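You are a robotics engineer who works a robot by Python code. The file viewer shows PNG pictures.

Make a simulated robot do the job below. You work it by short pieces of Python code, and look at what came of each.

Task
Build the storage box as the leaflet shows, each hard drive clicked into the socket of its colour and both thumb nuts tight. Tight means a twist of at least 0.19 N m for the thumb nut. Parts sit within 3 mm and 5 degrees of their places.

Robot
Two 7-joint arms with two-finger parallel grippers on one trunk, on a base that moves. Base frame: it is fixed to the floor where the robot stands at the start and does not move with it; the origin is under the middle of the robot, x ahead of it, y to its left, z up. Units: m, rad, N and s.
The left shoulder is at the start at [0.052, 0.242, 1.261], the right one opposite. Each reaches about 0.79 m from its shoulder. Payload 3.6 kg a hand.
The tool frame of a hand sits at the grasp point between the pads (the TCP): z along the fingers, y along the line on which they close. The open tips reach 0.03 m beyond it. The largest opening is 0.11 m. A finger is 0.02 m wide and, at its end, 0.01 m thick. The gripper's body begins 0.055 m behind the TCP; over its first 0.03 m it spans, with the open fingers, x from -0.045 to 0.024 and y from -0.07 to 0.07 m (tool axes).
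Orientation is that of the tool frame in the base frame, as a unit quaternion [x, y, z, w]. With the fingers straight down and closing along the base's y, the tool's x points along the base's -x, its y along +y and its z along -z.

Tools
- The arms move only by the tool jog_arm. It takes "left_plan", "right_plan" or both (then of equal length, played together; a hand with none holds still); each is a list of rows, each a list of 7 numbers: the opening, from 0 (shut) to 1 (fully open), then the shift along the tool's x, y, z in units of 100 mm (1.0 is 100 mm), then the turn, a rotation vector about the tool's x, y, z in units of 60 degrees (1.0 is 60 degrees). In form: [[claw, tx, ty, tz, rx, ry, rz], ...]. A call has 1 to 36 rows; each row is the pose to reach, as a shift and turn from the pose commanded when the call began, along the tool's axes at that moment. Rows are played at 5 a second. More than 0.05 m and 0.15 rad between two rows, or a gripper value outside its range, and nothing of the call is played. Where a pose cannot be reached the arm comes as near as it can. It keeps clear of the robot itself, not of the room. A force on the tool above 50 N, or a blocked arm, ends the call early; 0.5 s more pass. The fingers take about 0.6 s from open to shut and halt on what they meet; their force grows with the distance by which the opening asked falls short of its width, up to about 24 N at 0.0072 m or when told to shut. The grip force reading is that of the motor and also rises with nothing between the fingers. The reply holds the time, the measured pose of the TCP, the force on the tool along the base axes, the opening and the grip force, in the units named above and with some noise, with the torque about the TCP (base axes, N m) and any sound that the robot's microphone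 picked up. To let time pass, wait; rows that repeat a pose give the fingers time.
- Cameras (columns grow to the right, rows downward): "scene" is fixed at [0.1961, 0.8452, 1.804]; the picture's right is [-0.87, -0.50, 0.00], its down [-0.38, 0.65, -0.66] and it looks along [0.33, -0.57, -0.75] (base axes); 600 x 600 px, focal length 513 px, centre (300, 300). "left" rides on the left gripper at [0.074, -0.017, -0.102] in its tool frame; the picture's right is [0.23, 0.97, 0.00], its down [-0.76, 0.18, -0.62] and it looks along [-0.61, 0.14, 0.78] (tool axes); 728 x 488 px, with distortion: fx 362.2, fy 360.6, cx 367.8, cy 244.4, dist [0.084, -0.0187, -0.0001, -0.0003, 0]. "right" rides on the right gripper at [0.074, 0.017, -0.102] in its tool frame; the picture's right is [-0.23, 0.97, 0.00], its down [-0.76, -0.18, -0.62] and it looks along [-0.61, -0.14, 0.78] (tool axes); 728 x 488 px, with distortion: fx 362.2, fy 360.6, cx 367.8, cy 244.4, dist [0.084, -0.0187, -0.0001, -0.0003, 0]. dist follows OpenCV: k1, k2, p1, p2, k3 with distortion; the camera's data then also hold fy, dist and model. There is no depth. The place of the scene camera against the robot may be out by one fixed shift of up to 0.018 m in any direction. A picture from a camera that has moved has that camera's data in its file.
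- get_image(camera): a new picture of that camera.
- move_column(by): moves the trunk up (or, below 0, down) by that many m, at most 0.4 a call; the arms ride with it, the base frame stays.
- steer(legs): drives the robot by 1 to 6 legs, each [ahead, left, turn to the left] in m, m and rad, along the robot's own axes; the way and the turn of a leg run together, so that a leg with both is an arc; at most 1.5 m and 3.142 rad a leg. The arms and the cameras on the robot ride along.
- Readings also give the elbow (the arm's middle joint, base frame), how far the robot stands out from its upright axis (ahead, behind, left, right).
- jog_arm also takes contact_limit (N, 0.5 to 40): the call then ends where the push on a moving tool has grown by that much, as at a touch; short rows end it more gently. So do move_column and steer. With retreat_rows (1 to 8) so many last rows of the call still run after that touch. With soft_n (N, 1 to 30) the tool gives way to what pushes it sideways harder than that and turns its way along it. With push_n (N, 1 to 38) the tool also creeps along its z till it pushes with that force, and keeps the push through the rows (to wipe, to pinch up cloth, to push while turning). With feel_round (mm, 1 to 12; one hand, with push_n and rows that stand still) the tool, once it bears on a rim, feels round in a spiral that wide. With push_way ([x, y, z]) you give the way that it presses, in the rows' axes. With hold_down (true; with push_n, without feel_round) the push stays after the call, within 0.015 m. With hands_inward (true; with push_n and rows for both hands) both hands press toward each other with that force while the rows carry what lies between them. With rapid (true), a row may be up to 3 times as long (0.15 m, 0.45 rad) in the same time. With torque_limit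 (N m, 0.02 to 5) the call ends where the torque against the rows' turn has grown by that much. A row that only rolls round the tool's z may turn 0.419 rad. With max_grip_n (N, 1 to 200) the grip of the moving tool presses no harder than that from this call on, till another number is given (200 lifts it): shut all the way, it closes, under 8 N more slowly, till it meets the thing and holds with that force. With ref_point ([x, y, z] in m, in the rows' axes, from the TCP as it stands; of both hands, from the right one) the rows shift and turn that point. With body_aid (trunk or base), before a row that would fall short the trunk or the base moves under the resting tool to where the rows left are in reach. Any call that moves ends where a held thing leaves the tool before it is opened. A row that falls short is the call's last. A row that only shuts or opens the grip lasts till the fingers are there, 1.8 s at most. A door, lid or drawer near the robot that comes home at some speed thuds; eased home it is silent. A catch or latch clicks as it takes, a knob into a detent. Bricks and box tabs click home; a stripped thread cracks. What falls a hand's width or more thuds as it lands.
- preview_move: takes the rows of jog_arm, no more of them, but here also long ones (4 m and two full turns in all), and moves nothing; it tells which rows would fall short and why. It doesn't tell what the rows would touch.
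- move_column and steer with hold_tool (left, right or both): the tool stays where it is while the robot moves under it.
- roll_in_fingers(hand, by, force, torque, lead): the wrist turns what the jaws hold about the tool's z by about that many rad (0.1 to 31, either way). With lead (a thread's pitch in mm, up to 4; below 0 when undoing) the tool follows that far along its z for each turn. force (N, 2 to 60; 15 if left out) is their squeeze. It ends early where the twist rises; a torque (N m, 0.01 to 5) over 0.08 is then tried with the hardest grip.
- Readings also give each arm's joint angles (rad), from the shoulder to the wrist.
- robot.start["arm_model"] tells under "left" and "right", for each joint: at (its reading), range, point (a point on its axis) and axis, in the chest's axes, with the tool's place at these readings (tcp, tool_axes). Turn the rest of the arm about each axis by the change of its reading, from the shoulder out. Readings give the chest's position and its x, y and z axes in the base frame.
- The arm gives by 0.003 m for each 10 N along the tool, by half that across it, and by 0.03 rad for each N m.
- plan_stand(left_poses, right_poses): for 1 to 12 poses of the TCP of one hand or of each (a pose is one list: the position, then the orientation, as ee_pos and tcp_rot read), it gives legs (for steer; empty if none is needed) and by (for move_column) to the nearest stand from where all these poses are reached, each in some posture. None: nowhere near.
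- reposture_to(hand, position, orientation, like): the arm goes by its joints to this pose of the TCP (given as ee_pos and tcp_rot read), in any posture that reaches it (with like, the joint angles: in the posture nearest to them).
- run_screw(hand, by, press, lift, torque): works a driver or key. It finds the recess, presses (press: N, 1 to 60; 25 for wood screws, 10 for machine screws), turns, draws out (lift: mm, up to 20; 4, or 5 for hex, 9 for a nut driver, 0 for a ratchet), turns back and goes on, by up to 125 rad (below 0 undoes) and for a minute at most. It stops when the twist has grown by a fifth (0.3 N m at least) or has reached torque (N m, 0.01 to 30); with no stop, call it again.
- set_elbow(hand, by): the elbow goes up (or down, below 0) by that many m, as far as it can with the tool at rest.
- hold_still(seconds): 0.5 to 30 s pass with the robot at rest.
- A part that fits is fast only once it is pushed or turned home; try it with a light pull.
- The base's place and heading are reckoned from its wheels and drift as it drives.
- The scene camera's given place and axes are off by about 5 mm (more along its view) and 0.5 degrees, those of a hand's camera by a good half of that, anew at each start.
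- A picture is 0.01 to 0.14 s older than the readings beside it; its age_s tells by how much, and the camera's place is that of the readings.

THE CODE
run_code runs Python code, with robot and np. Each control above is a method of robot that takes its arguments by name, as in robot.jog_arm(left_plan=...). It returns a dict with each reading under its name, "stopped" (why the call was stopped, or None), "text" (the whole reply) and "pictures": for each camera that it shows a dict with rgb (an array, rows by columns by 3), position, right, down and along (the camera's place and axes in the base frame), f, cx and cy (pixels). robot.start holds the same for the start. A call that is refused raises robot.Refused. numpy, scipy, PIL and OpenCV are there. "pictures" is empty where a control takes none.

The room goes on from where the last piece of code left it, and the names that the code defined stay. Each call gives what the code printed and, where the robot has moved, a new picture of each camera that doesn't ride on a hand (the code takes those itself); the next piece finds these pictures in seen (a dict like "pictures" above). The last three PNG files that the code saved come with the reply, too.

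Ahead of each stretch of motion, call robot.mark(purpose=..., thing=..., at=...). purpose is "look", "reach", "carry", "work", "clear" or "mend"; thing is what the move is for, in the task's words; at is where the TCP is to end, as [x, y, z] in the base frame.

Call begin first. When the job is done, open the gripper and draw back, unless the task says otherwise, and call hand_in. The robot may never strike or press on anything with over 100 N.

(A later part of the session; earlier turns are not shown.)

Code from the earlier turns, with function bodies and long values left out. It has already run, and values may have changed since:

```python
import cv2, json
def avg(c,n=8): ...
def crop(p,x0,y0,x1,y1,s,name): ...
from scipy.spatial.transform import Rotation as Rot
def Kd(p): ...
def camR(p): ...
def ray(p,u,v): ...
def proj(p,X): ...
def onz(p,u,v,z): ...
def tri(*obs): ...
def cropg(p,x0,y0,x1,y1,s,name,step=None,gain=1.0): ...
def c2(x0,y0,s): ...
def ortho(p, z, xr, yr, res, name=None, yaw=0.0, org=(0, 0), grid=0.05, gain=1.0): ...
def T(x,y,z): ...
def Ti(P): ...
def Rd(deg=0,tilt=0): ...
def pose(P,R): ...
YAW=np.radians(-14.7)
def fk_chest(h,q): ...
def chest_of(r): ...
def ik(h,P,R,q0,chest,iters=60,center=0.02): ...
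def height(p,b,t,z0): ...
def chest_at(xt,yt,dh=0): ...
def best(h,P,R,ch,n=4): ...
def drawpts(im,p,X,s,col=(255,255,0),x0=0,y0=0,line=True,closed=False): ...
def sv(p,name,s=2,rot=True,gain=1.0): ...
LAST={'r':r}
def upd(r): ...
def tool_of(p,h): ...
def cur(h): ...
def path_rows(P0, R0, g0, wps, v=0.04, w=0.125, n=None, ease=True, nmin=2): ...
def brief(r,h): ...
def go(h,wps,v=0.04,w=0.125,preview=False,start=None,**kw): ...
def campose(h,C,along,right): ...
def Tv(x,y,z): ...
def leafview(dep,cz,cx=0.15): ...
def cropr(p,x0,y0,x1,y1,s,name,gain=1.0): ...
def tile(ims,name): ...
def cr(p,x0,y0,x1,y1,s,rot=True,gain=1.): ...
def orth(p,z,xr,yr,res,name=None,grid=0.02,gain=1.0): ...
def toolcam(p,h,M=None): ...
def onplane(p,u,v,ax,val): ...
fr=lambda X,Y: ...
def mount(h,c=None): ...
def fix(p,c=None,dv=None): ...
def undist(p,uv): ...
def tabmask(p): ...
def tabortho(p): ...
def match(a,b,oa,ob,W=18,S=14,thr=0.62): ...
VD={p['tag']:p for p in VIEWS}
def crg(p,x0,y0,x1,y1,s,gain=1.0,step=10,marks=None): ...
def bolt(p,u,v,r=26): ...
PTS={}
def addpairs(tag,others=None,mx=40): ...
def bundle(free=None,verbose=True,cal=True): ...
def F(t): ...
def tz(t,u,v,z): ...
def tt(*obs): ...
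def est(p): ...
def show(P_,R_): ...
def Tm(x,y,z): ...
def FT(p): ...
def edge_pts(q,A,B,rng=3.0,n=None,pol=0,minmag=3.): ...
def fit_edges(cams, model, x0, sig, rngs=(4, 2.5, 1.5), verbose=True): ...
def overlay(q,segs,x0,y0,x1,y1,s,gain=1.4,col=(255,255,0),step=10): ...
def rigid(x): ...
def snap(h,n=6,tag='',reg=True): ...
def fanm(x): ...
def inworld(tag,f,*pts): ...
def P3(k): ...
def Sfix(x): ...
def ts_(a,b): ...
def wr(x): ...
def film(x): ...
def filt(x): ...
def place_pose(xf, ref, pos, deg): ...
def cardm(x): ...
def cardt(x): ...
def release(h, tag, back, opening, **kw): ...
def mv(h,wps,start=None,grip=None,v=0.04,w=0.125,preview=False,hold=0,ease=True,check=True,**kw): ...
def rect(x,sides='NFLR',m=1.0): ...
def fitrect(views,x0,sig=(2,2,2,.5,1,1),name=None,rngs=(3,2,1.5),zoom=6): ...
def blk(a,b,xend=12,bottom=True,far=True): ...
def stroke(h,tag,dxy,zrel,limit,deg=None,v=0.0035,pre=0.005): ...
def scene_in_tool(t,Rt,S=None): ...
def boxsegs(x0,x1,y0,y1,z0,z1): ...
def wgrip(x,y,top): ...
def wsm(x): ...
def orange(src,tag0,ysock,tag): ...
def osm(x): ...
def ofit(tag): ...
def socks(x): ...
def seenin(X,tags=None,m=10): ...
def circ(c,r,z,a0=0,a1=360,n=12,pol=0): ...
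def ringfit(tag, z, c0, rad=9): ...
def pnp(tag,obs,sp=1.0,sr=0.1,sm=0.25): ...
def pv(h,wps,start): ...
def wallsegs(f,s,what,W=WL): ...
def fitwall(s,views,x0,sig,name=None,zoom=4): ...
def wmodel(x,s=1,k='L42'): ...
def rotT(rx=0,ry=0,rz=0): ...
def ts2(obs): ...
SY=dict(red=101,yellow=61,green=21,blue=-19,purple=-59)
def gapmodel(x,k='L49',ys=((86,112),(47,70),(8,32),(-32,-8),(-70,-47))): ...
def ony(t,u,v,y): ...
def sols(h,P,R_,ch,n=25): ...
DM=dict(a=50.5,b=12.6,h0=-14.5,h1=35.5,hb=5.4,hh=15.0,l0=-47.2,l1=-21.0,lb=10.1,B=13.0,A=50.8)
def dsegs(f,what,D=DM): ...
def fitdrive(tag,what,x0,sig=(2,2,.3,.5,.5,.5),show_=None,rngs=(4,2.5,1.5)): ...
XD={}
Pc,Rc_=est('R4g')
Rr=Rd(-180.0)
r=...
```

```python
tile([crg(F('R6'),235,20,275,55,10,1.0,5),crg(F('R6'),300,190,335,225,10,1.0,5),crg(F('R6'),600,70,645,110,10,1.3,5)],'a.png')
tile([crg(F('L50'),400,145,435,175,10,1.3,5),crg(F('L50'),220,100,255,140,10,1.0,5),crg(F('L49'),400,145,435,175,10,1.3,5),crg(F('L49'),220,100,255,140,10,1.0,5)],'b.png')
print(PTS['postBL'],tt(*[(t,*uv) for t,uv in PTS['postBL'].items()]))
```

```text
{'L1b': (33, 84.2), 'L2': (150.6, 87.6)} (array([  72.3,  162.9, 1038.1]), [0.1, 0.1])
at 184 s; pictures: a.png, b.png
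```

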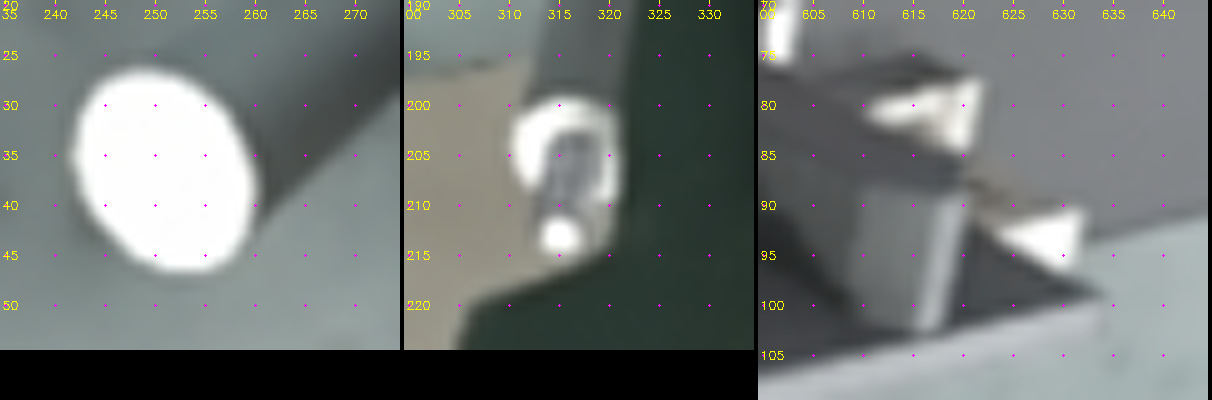

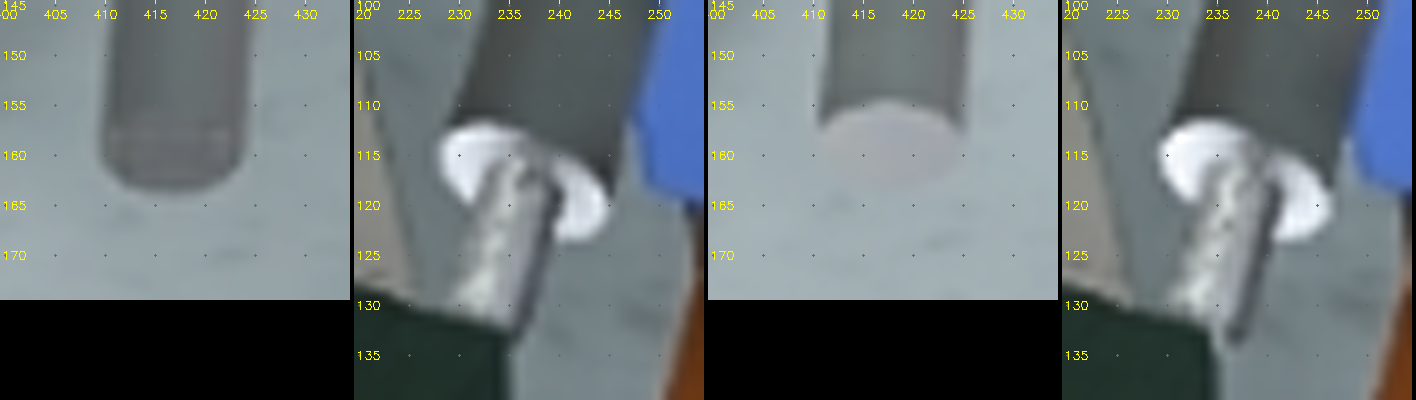

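```python
PTS['postBL'].update({'R6':(251,36.5),'L50':(416.7,159.7),'L49':(417.8,158.7)})
PTS['postFL']={'R6':(315.8,204.5),'L50':(236.4,117.5),'L49':(237.7,117.4)}
PTS['wallFR']={'R6':(633.8,99.5),'L49':(275.7,219.5),'L47':(177,249.5)}
del PTS['wallFR']
bundle(free=['R6','L50','L49'],cal=False); print(show(*est('R6')),show(*est('L50')))
for k in ['postBL','postFL']: print(k,tt(*[(t,*uv) for t,uv in PTS[k].items()]))
DM['Hb']=133.0
def bodysegs(f,cam,D=DM,ztop=-20):
    A,B,Hb=D['A'],D['B'],D['Hb']
    if cam=='L': return [(f(A,B,-Hb+3),f(A,B,-Hb+45)),(f(-A,B,-Hb+3),f(-A,B,-Hb+45)),(f(A,B,-Hb+45),f(A,B,-Hb+95)),(f(-A,B,-Hb+45),f(-A,B,-Hb+95)),(f(-A+3,B,-Hb),f(A-3,B,-Hb))]
    return [(f(A,B,-8),f(A,B,-Hb+5)),(f(A,-B,-60),f(A,-B,-Hb+5)),(f(A,-B+2,-Hb),f(A,B-2,-Hb))]+dsegs(f,'cB hB hLb hRb',D)+[(f(25,D['b'],0),f(D['a']-2,D['b'],0)),(f(25,-D['b'],0),f(D['a']-2,-D['b'],0))]
def dmodel(x,kR='R6',kL='L50'):
    D=dict(DM)
    if len(x)>6: D.update(A=x[6],B=x[7],Hb=x[8])
    f=wr(x); return {kR:bodysegs(f,'R',D),kL:bodysegs(f,'L',D)}
print([ony('L50',*uv,115.2) for uv in [(264.7,144.7),(390,172.3)]])
x=fit_edges({'R6':F('R6'),'L50':F('L50')},dmodel,[11.8,102.3,1152.6,0,0,-0.2,50.6,13,134],[1,1,1,.5,.5,.5,.7,.3,3],(3,2,1.5))
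tile([overlay(F('R6'),dmodel(x)['R6'],295,0,420,170,5,1.3),overlay(F('L50'),dmodel(x)['L50'],220,130,410,310,5,1.3)],'a.png')
f=wr(x); print('foot corners',[(Ti(f(sx*x[6],sy*x[7],-x[8]))*1000).round(2) for sx in (1,-1) for sy in (1,-1)])
xg=fit_edges({'L50':F('L50')},lambda x:{'L50':[(Tm(x[0],88,996.7),Tm(x[0],113,996.7)),(Tm(x[1],88,996.7),Tm(x[1],113,996.7)),(Tm(x[0]-x[2],88,996.7),Tm(x[0]-x[2],125,996.7)),(Tm(x[1]+x[2],88,996.7),Tm(x[1]+x[2],125,996.7))]},[-38.6,62.8,3.7],[1,1,.5],(2,1.5))
print('R6 back wall inner',[tz('R6',*uv,.9967) for uv in [(318,28.3),(345,21.3),(378,11.5),(400,6)]],'rib',[tz('R6',*uv,.9967) for uv in [(382.7,11),(386,26.8),(397.3,24.5)]])
print('R6 front wall inner',[tz('R6',*uv,.9967) for uv in [(400,152),(440,143.2),(470,137.3),(633.8,99.3)]],'rib',[tz('R6',*uv,.9967) for uv in [(403.2,139.7),(413.5,137.6),(450.8,128.5),(462,126)]])
```

```text
L49 [-1.52 -0.29 -0.13 -0.18 -0.   -0.02] sd [0.18 0.1  0.24 0.02 0.03 0.02]
  R6 [-0.57  1.13 -0.94 -0.08  0.01 -0.13] sd [0.23 0.13 0.25 0.03 0.03 0.02]
  L50 [ 0.41 -0.28 -0.32  0.09 -0.01  0.12] sd [0.17 0.1  0.23 0.02 0.03 0.01]
{('L5', 'L49'): 1.22, ('L21', 'L49'): 1.16, ('L5', 'L50'): 1.19, ('L21', 'L50'): 1.12, ('R2', 'L50'): 1.35, 'dv': 1.13}
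(array([  21.86,  102.24, 1184.59]), array([179.73,  -0.14,  -0.36])) (array([  33.8 ,  254.85, 1138.51]), array([-89.69, -30.12,  -0.25]))
postBL (array([  72.1,  162.8, 1038. ]), [0.2, 0.2, 0.2, 0.0, 0.1])
postFL (array([ -47.8,  163.7, 1038.5]), [0.2, 0.1, 0.2])
[array([ -37.1,  115.2, 1020.7]), array([  64.3,  115.2, 1020.5])]
fit [  12.78  102.55 1155.15    0.08   -0.33   -0.59   50.7    12.93  134.12] sd [0.12 0.15 0.44 0.08 0.08 0.24 0.08 0.11 0.52] 
  res [(19, -0.18), (8, -0.1), (7, 0.09), (20, 0.21), (7, -0.21), (9, 0.49), (8, -0.19), (20, 0.53), (1, -0.79), (15, 0.17), (15, -0.07), (18, 0.01), (18, 0.09), (25, 0.0)]
foot corners [array([  64.38,  115.15, 1021.35]), array([  64.11,   89.29, 1021.31]), array([ -37.01,  116.19, 1020.77]), array([ -37.27,   90.33, 1020.73])]
fit [-39.38  62.08   3.63] sd [0.14 0.15 0.17] 
  res [(6, 0.08), (5, -0.02), (9, 0.04), (8, 0.01)]
R6 back wall inner [array([ 62.2, 129.2, 996.7]), array([ 61.9, 110.2, 996.7]), array([ 62. ,  87.4, 996.7]), array([ 61.5,  72.7, 996.7])] rib [array([ 61.5,  84.3, 996.7]), array([ 52.4,  83.9, 996.7]), array([ 51.9,  76.2, 996.7])]
R6 front wall inner [array([-38.3,  90.3, 996.7]), array([-38.6,  56.6, 996.7]), array([-39.5,  32.3, 996.7]), array([-40.1, -86.6, 996.7])] rib [array([-28.3,  85.8, 996.7]), array([-28.6,  77.3, 996.7]), array([-28.3,  46.9, 996.7]), array([-28.4,  38. , 996.7])]
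at 184 s; pictures: a.png
```

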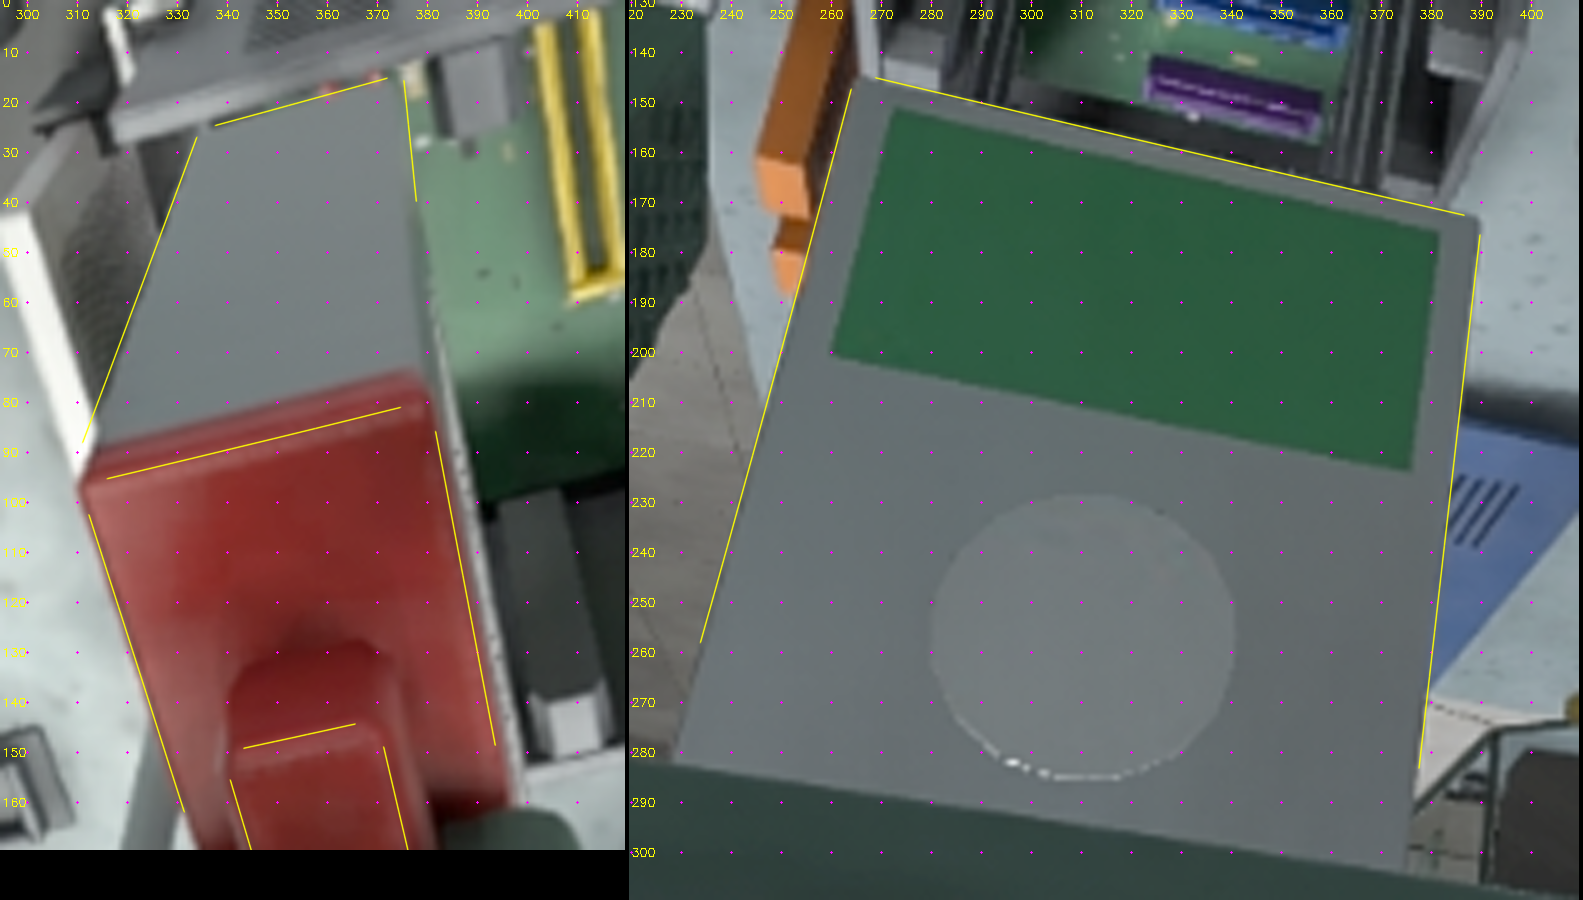

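```python
DM.update(A=50.75,B=12.95)
def drive_frame(tag,foot,rv):
    # returns in-hand data: foot centre and axes in the tool frame
    Pc,Rc_=est(tag); Rdw=Rot.from_euler('z',YAW)*Rot.from_rotvec(np.radians(rv))
    return Rc_.inv().apply(Tm(*foot)-Pc), Rc_.inv()*Rdw
def dpose(IH,bk,th,yaw=-0.2,rx=0):
    Rdw=Rot.from_euler('z',YAW+np.radians(yaw))*Rot.from_euler('y',np.radians(th))*Rot.from_euler('x',np.radians(rx))
    Rt=Rdw*IH[1].inv(); C=Tm(*bk)-Rdw.apply([DM['A']/1000,0,0])
    return (C-Rt.apply(IH[0]),Rt,0)
IH=drive_frame('R6',(13.55,102.75,1021.05),(0.08,-0.33,-0.55)); print(IH[0]*1000)
wp=[dpose(IH,(58.8,100.9,1003),3.5),dpose(IH,(58.8,100.9,993.6),3.5),dpose(IH,(65.0,100.9,993.3),3.5)]
for w_ in wp: print(show(*w_[:2]))
robot.mark(purpose='work',thing='red hard drive',at=[float(v) for v in dpose(IH,(63,100.9,886.8),0)[0]])
r=mv('right',wp,start=est('R6'),v=0.004,w=0.015,contact_limit=6)
p=snap('right',tag='R7'); addpairs('R7'); p=snap('left',tag='L51'); addpairs('L51'); bundle(free=['R7','L51'],cal=False); print(show(*est('R7')))
tile([crg(F('L51'),250,80,420,200,8,1.5)],'a.png'); tile([crg(F('R7'),295,0,470,160,6,1.3)],'b.png')
```

```text
[ -7.9053   0.5632 163.5583]
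(array([  27.37,  100.81, 1168.72]), array([-179.92,   -3.97,   -0.3 ]))
(array([  27.37,  100.81, 1159.32]), array([-179.92,   -3.97,   -0.3 ]))
(array([  33.57,  100.81, 1159.02]), array([-179.92,   -3.97,   -0.3 ]))
t=186.0 right T=[  34.1276  100.448  1159.2   ] ypr=[-179.7   -3.8   -0.1] F=[-0.3, 0.7, -3.6] M=[-0.02, 0.04, -0.01] w=0.0128 gf=24.3 q=[1.585, -0.183, -1.751, 1.326, -1.976, 1.681, 0.93] stopped=None
   >> right joints allow a turn about the tool's z of: [2.443, -3.84]
  R7 [-0.74  0.52 -0.35  0.02 -0.05 -0.12] sd [0.27 0.12 0.21 0.03 0.04 0.02]
  L51 [ 0.4  -0.42 -0.43  0.09 -0.03  0.12] sd [0.19 0.1  0.23 0.02 0.03 0.01]
{('R2', 'L51'): 1.35, 'dv': 0.9}
(array([  32.57,  100.65, 1160.24]), array([-179.79,   -3.93,   -0.11]))
at 186 s; pictures: scene, a.png, b.png
```

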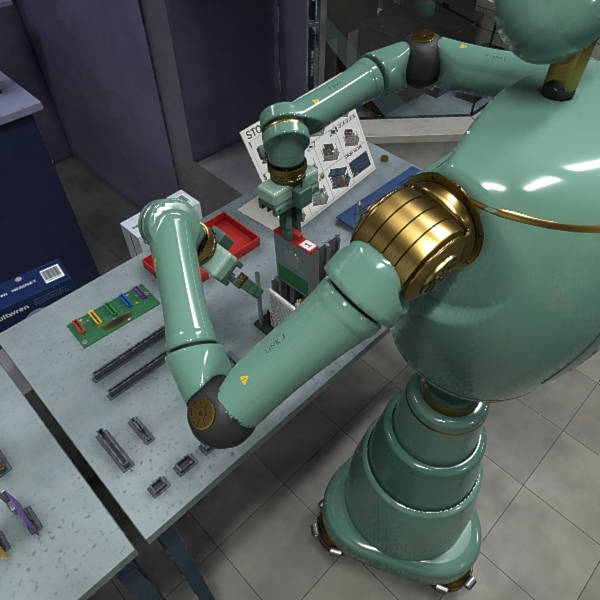

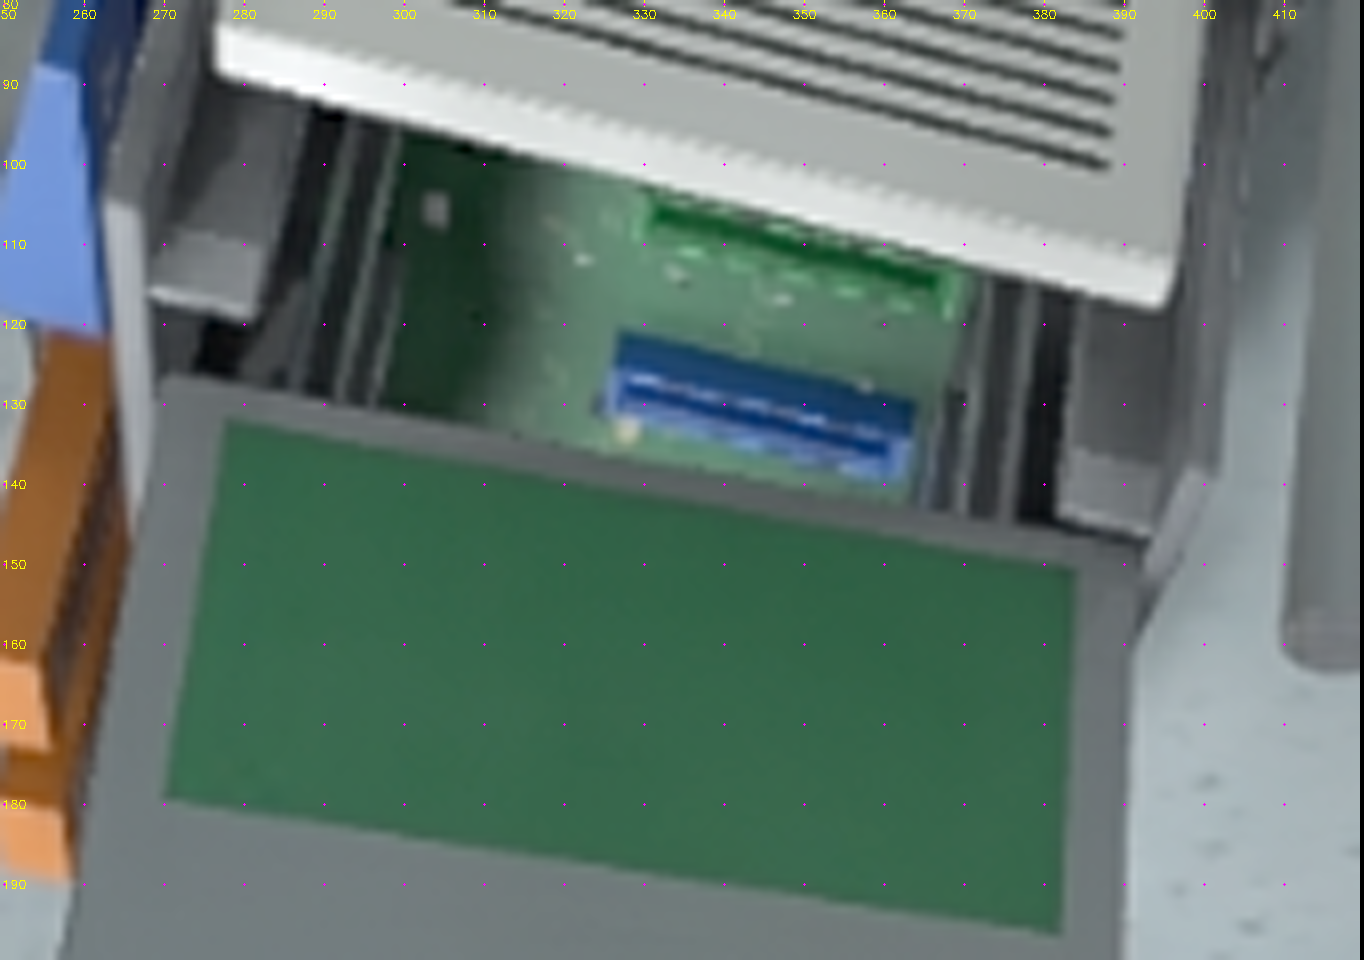

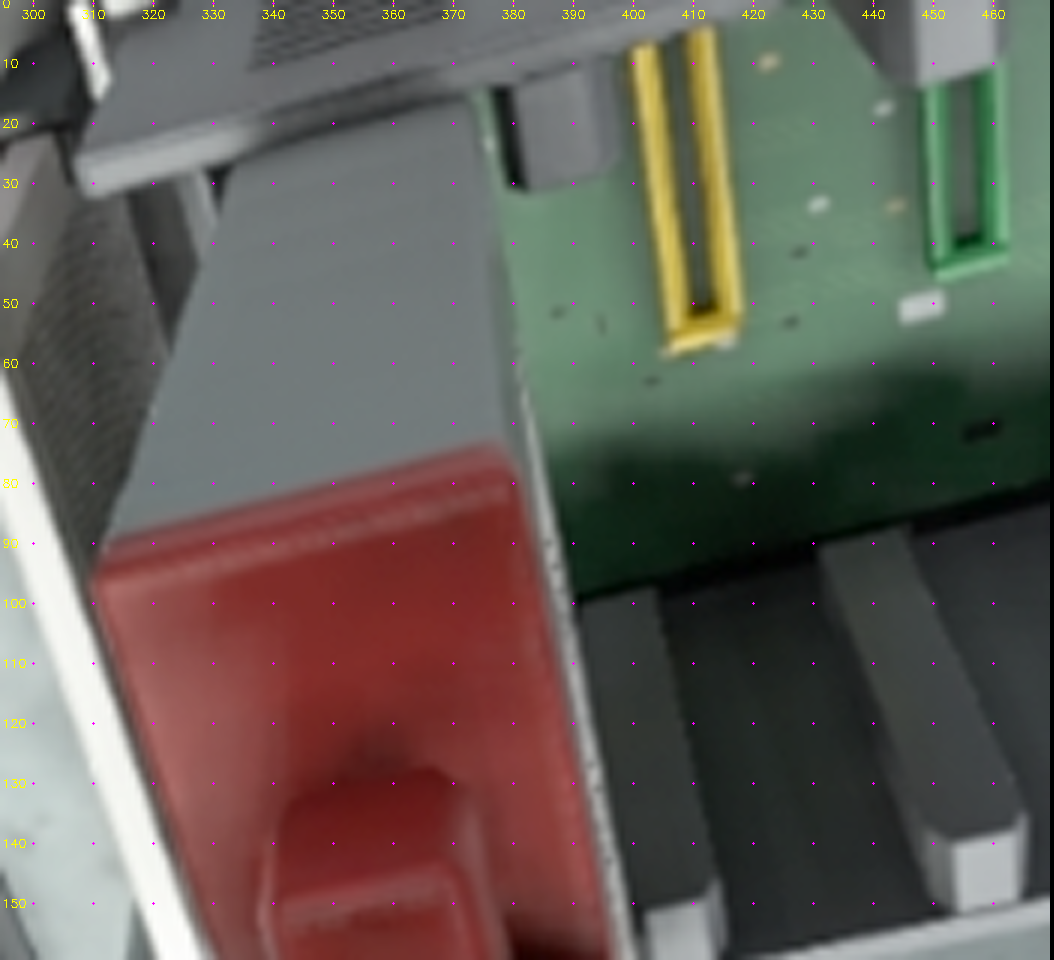

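```python
print([ony('L51',*uv,113.9) for uv in [(269.7,126.2),(392.7,147.7)]])
xg=fit_edges({'L51':F('L51')},lambda x:{'L51':[(Tm(x[0],108,996.7),Tm(x[0],119,996.7)),(Tm(x[1],124,996.7),Tm(x[1],129,996.7)),(Tm(x[0]-x[2],100,996.7),Tm(x[0]-x[2],127,996.7)),(Tm(x[1]+x[2],110,996.7),Tm(x[1]+x[2],127,996.7))]},[-39.3,64,3.65],[1,1,.1],(2,1.5))
r=robot.hold_still(seconds=0.5) if False else None
print(LAST['r']['text'])
```

```text
[array([ -37.1,  113.9, 1001.8]), array([ 64.6, 113.9, 994.8])]
fit [-39.34  64.61   3.67] sd [0.12 0.12 0.09] 
  res [(3, 0.04), (3, 0.15), (7, -0.19), (4, -0.19)]
time_s: 186.0
left_ee_pos: [0.6297, 0.3376, 1.1379]
left_tcp_rot: [0.764, 0.591, -0.206, 0.157]
left_wrist_force: [0.5, -0.3, -1.1]
left_moment: [0.01, -0.02, 0.0]
left_width: 0.1097
left_gripper_force: 0.1
left_joint angles: [0.222, 0.85, -0.124, 2.039, 2.115, -2.072, -0.236]
left_elbow: [0.4426, 0.6045, 1.2069]
right_ee_pos: [0.5905, 0.1885, 1.1592]
right_tcp_rot: [0.992, -0.125, -0.033, -0.005]
right_wrist_force: [-0.3, 0.7, -3.6]
right_moment: [-0.02, 0.04, -0.01]
right_width: 0.0128
right_gripper_force: 24.3
right_joint angles: [1.585, -0.183, -1.751, 1.326, -1.976, 1.681, 0.93]
right_elbow: [0.4718, -0.0678, 1.3971]
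right joints allow a turn about the tool's z of: [2.443, -3.84]
trunk travel left (down, up): [-0.517, 0.246]
robot x, y, heading: [0.2049, 0.178, -0.304]
stands out: [0.473, 0.324, 0.551, 0.304]
chest position: [0.2146, 0.1782, 1.4053]
chest axes: [[0.953, -0.3023, -0.0226], [0.3023, 0.9532, -0.0004], [0.0217, -0.0065, 0.9997]]
at 186 s; pictures: none, as the robot has not moved
```

```python
IH=(IH[0]-np.array([0,0,0.0006]),IH[1])
wp=[dpose(IH,(64.3,101,985),2.6),dpose(IH,(63.2,101,962),0.3),dpose(IH,(62.8,101.2,940),0),dpose(IH,(62.8,101.3,897),0)]
r=mv('right',wp,start=est('R7'),v=0.005,w=0.015,contact_limit=10)
p=snap('right',tag='R8'); addpairs('R8'); p=snap('left',tag='L52'); addpairs('L52'); bundle(free=['R8','L52'],cal=False); print(show(*est('R8')),show(*wp[-1][:2]))
sv(VD['R8'],'a.png',2,rot=False,gain=1.3); tile([crg(F('L52'),230,60,430,240,6,1.5)],'b.png')
```

```text
t=190.7 right T=[  22.6708  101.1642 1058.6   ] ypr=[-179.8   -0.4   -0.3] F=[-0.1, 0.1, -6.7] M=[-0.05, 0.0, 0.01] w=0.0128 gf=24.3 q=[1.396, -0.209, -1.876, 1.297, -2.119, 1.497, 1.063] stopped=None
   >> right joints allow a turn about the tool's z of: [2.269, -4.014]
  R8 [-0.16  0.2   0.17 -0.02  0.   -0.03] sd [0.26 0.14 0.26 0.04 0.05 0.03]
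  L52 [ 0.56 -0.36 -0.32  0.1   0.01  0.11] sd [0.18 0.1  0.21 0.02 0.03 0.01]
{('L5', 'L52'): 1.19, ('L21', 'L52'): 1.12, ('R2', 'L52'): 1.4, 'dv': 0.63}
(array([  21.59,  101.24, 1060.52]), array([-179.92,   -0.41,   -0.37])) (array([  21.3 ,  101.25, 1059.89]), array([-179.92,   -0.47,   -0.28]))
at 191 s; pictures: scene, a.png, b.png
```

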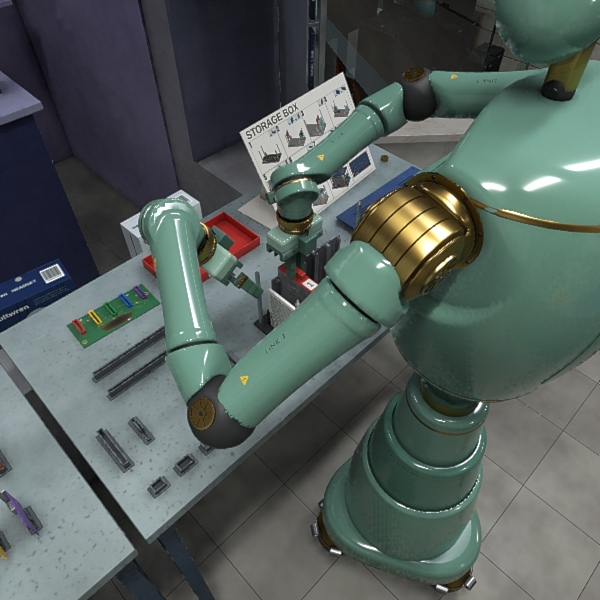

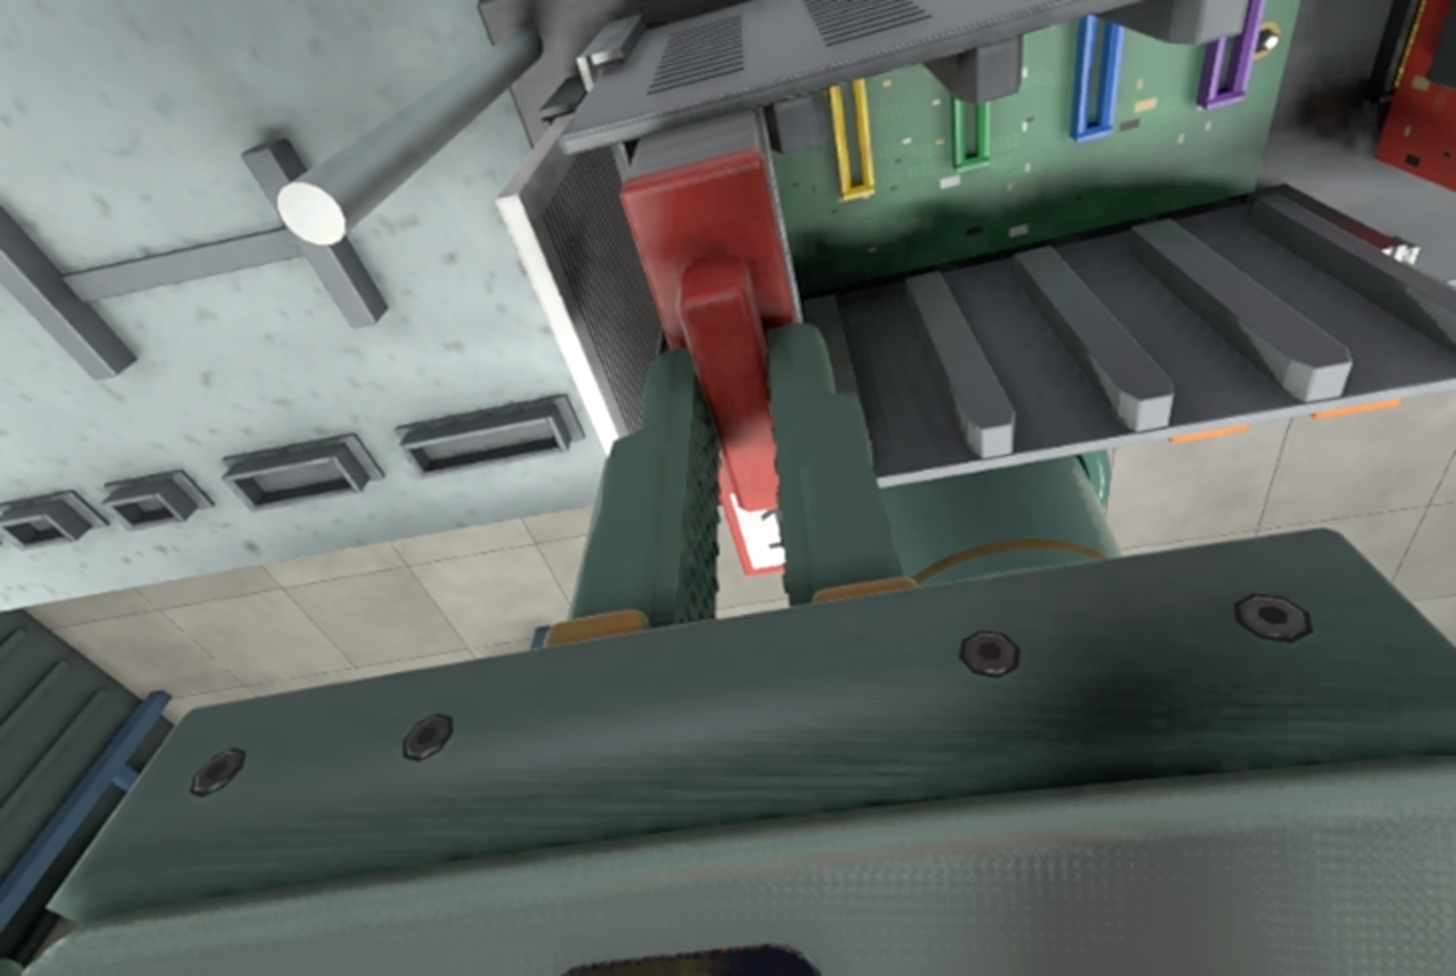

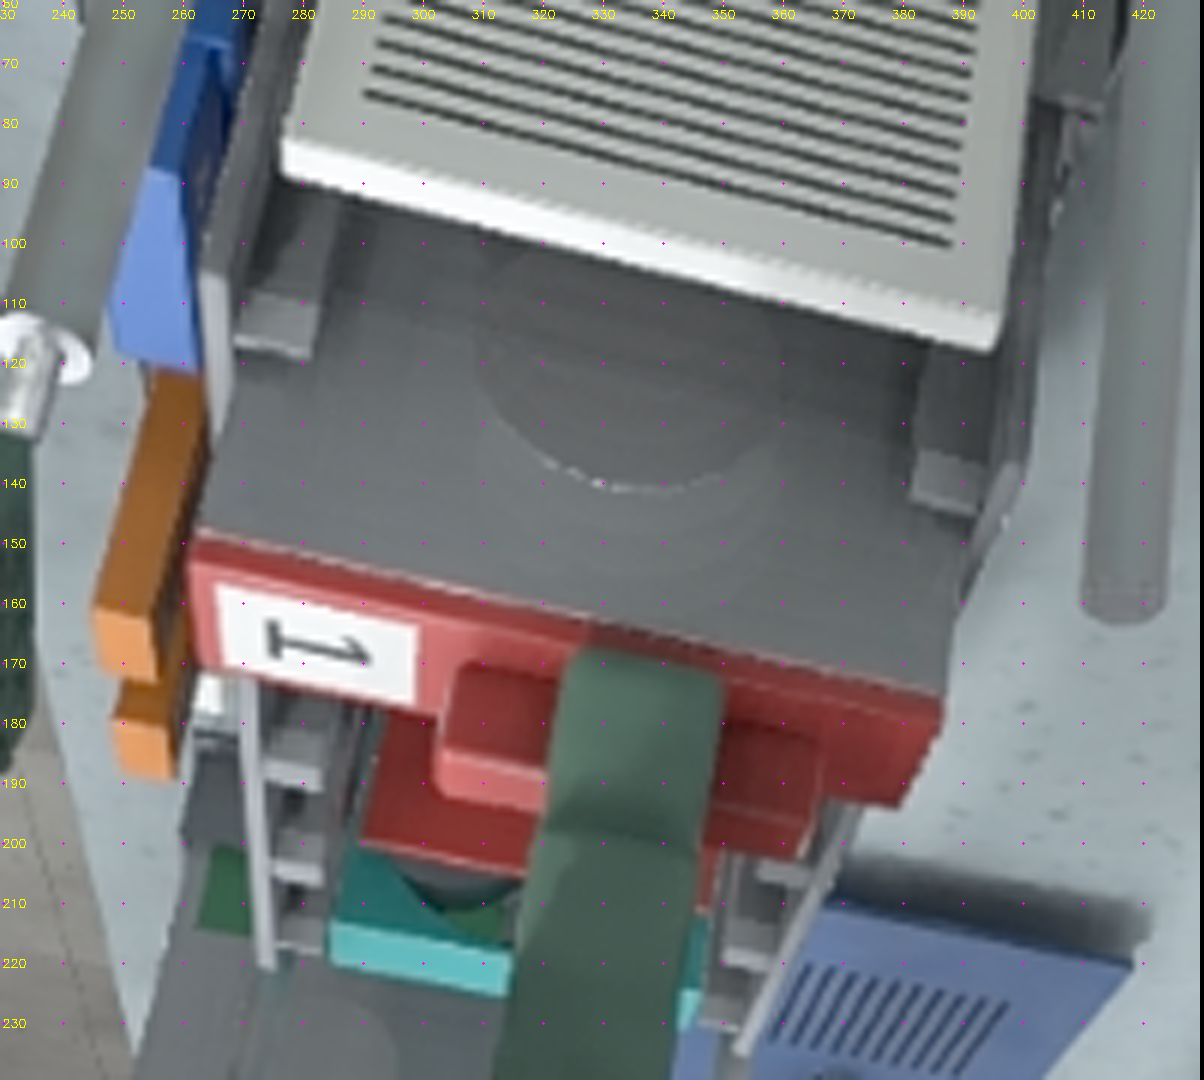

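```python
Pc,Rc_=est('R8')
r=mv('right',[(Pc-[0,0,0.018],Rc_,0)],start=(Pc,Rc_),v=0.003,contact_limit=28)
p=snap('right',tag='R9'); addpairs('R9'); p=snap('left',tag='L53'); addpairs('L53'); bundle(free=['R9','L53'],cal=False); print(show(*est('R9')))
tile([crg(F('R8'),295,40,440,200,4,1.3),crg(F('R9'),295,40,440,200,4,1.3)],'a.png'); tile([crg(F('L53'),230,90,430,220,6,1.5)],'b.png')
```

```text
t=192.6 right T=[  22.146   100.4062 1049.5   ] ypr=[-179.9   -0.4   -0.2] F=[-1.7, -4.7, 20.9] M=[-0.24, 0.11, 0.07] w=0.0128 gf=23.9 q=[1.377, -0.22, -1.887, 1.265, -2.122, 1.487, 1.054] stopped=None
   >> right joints allow a turn about the tool's z of: [2.269, -4.014] | heard: snap
  R9 [ 0.4   0.35 -0.86 -0.05 -0.07 -0.15] sd [0.24 0.13 0.26 0.04 0.05 0.03]
  L53 [-1.1   1.42 -1.35  0.1  -0.03 -0.02] sd [0.18 0.1  0.22 0.02 0.03 0.01]
{('R2', 'L53'): 1.31, 'dv': 1.25}
(array([  21.71,  100.86, 1051.31]), array([-179.94,   -0.46,   -0.19]))
at 193 s; pictures: scene, a.png, b.png
```

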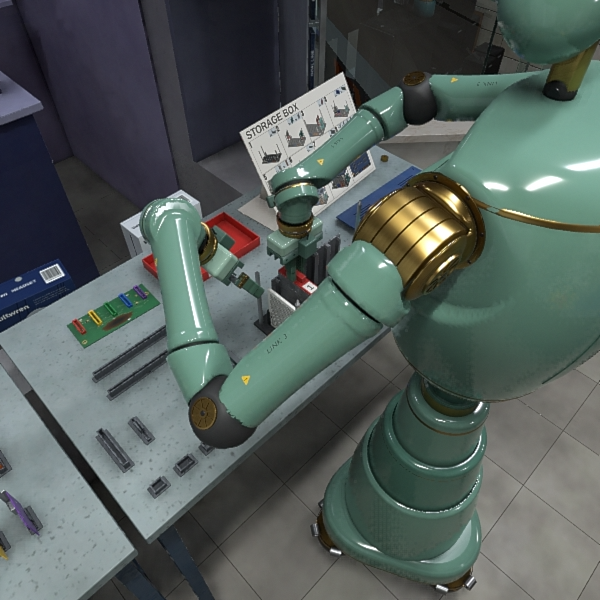

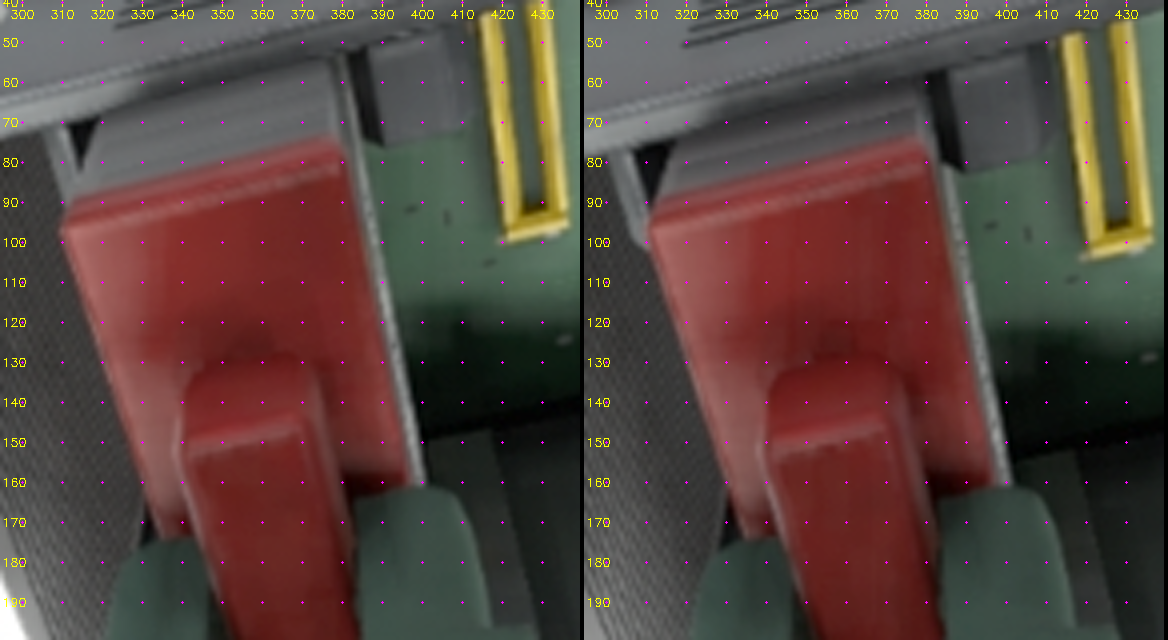

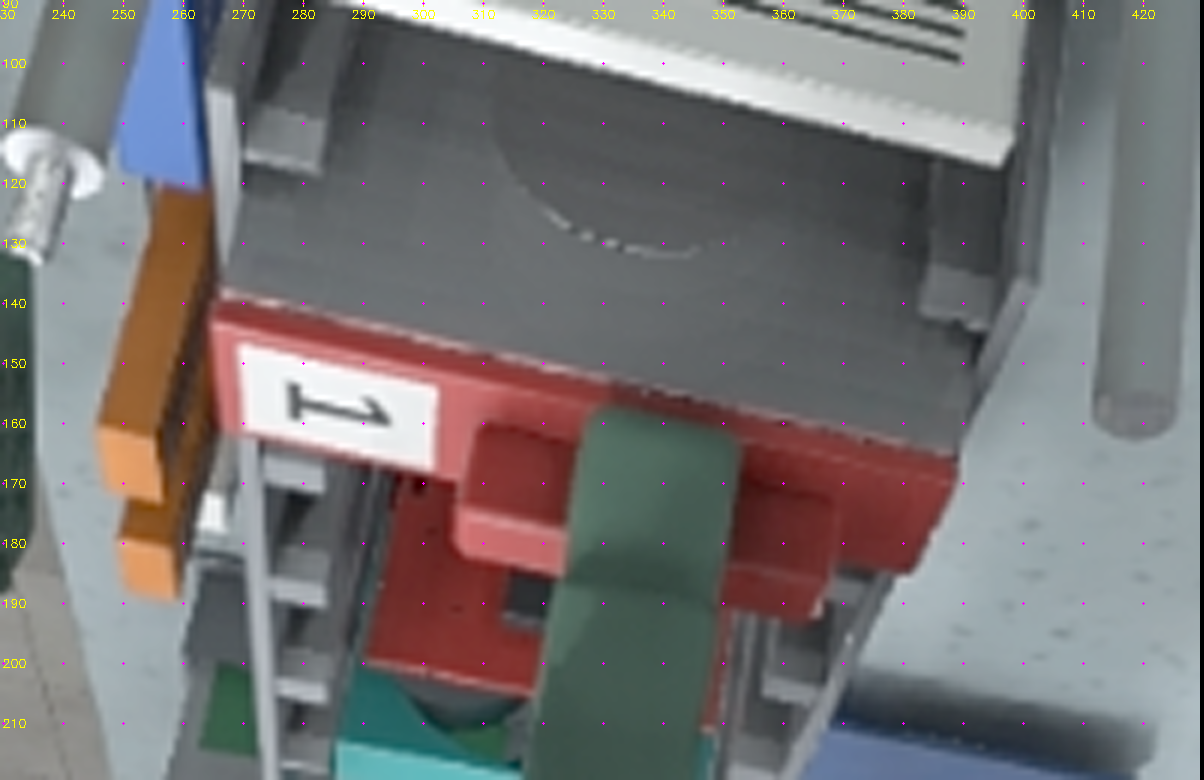

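```python
def next_drive(prev,c,tagprev,tag,back=0.0085):
    Pp=Ti(est(tagprev)[0])*1000; x=XD[c]
    robot.mark(purpose='clear',thing=prev+' hard drive',at=[float(v) for v in Tm(Pp[0],Pp[1],1090)])
    st=release('right',tagprev,back,0.22)
    robot.mark(purpose='reach',thing=c+' hard drive',at=[float(v) for v in Tm(x[0]+9,x[1],1036.3)])
    Rr=Rd(-180.4)
    wp=[(Tm(Pp[0],Pp[1],1085),st[1],0.22),(Tm(Pp[0]-5,Pp[1]-45,1108),Rr,0.22),(Tm(x[0]+14,x[1]+50,1103),Rr,0.22),(Tm(x[0]+9,x[1],1066),Rr,0.22)]
    r=mv('right',wp,start=st)
    p=snap('right',tag=tag); print(addpairs(tag)); bundle(free=[tag],cal=False,verbose=False); print(show(*est(tag)))
    ims=[]; XD[c+'2']=fitdrive(tag,'cB cF cL cRb hB hF hL hR lF lL',x,sig=(2,2,.3,.3,.3,.5),show_=ims)
    tile([cv2.resize(p['rgb'],None,fx=1.5,fy=1.5)]+ims,'a.png')
next_drive('red','yellow','R9','R10')
```

```text
t=193.3 right T=[  23.5778  102.436  1050.6   ] ypr=[-179.9   -0.2   -0.1] F=[-0.6, -0.8, 1.8] M=[-0.08, -0.06, 0.01] w=0.0241 gf=0.3 q=[1.379, -0.22, -1.888, 1.272, -2.124, 1.487, 1.061] stopped=None
   >> right joints allow a turn about the tool's z of: [2.269, -4.014]
t=196.9 right T=[ -28.3497 -260.0045 1063.6   ] ypr=[179.5   0.1  -0. ] F=[0.2, -0.5, 0.1] M=[0.0, -0.01, -0.02] w=0.024 gf=0.0 q=[1.559, 0.951, -2.098, 2.189, -2.311, 1.34, 0.901] stopped=None
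   >> right joints allow a turn about the tool's z of: [2.618, -4.014]
{}
(array([ -30.09, -259.1 , 1065.04]), array([179.64,  -0.06,  -0.2 ]))
fit [ -39.05 -258.23 1005.3    -0.11   -0.28   -0.4 ] sd [0.12 0.06 0.23 0.23 0.14 0.09] 
  res [(17, -0.56), (11, -0.06), (23, 0.69), (25, -0.57), (6, 0.12), (5, 0.54), (11, -0.24), (22, 0.07), (10, 0.07), (5, 0.01)]
at 197 s; pictures: scene, a.png
```

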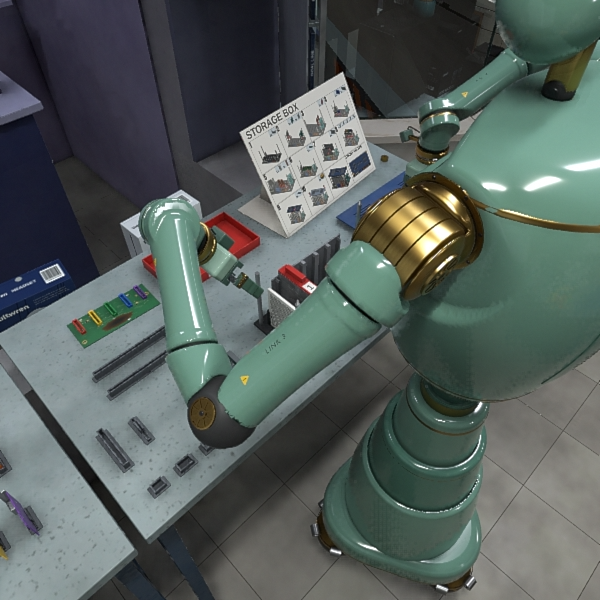

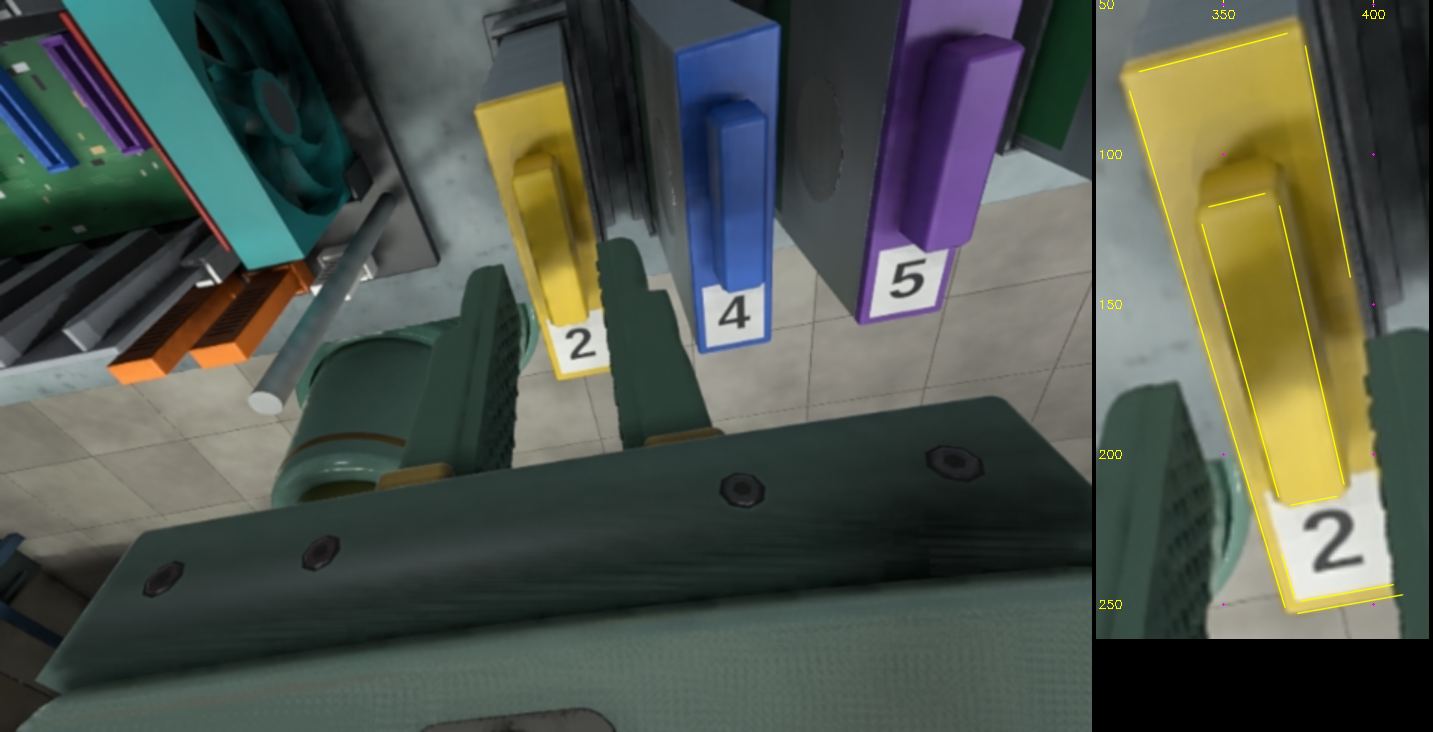

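```python
def grab_drive(c,tag,tg):
    x=XD[c+'2']; Rr=Rd(-180+x[5]+0.1); G=np.array([x[0]+10,x[1]-0.2,x[2]+31.7])
    r=mv('right',[(Tm(G[0],G[1],G[2]+16),Rr,0.22),(Tm(*G),Rr,0.22)],start=est(tag),v=0.012,contact_limit=6)
    assert not r['stopped']
    r=mv('right',[],grip=0.0); assert 0.011<r['right_width']<0.0145
    p=snap('right',tag=tg); addpairs(tg); bundle(free=[tg],cal=False,verbose=False); print(show(*est(tg)))
def carry_drive(c,tg,tR,tL):
    Pg=Ti(est(tg)[0])*1000; Rr=Rd(-179.9); y=SY[c]
    robot.mark(purpose='carry',thing=c+' hard drive',at=[float(v) for v in Tm(21.5,y,1051.3)])
    wp=[(Tm(Pg[0],Pg[1],1075),est(tg)[1],0),(Tm(Pg[0],Pg[1],1195),Rr,0),(Tm(Pg[0]+12,Pg[1]+40,1233),Rr,0)]
    if Pg[1]<-280: wp.append((Tm(6,-165,1236),Rr,0))
    wp+=[(Tm(18,y-(35 if y>-30 else 20),1222 if y>-30 else 1230),Rr,0),(Tm(19.5,y,1184),Rr,0)]
    r=mv('right',wp,start=est(tg),v=0.033)
    p=snap('right',tag=tR); print(addpairs(tR)); p=snap('left',tag=tL); addpairs(tL); bundle(free=[tR,tL],cal=False,verbose=False); print(show(*est(tR)))
    tile([crg(F(tR),280,0,470,170,5,1.3),crg(F(tL),235,120,410,290,5,1.4)],'a.png')
grab_drive('yellow','R10','R10g')
carry_drive('yellow','R10g','R11','L54')
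```

```text
t=198.4 right T=[ -27.5491 -257.9335 1034.4   ] ypr=[179.6   0.1  -0. ] F=[1.0, -0.2, 0.2] M=[-0.04, 0.0, 0.01] w=0.0241 gf=0.4 q=[1.48, 0.916, -2.101, 2.122, -2.351, 1.286, 0.925] stopped=None
   >> right joints allow a turn about the tool's z of: [2.618, -4.189]
t=198.9 right T=[ -27.1875 -257.7353 1035.6   ] ypr=[179.6   0.1  -0. ] F=[-0.6, 0.5, 3.2] M=[-0.04, 0.01, 0.03] w=0.0129 gf=24.0 q=[1.482, 0.916, -2.101, 2.122, -2.349, 1.29, 0.923] stopped=None
   >> right joints allow a turn about the tool's z of: [2.618, -4.189]
(array([ -27.23, -257.52, 1036.32]), array([179.78,   0.  ,  -0.08]))
t=203.4 right T=[  21.8403   59.7995 1180.8   ] ypr=[-179.9   -0.    -0.1] F=[-1.1, 0.4, -5.8] M=[0.0, -0.09, -0.01] w=0.0126 gf=24.4 q=[1.712, -0.047, -1.796, 1.599, -1.93, 1.595, 1.091] stopped=None
   >> right joints allow a turn about the tool's z of: [2.269, -4.014]
{'L1': 4, 'L1b': 7, 'L8': 7, 'L16': 4, 'L24': 3, 'L28': 11, 'L29g': 6, 'L31': 15, 'L32g': 8, 'L34': 7, 'L40': 40, 'L41': 40, 'L41g': 37, 'L45': 38, 'L46': 18, 'L46g': 18, 'R6': 40, 'R7': 40, 'R8': 40, 'R9': 40}
(array([  20.33,   60.38, 1182.44]), array([-179.86,   -0.01,   -0.09]))
at 203 s; pictures: scene, a.png
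```

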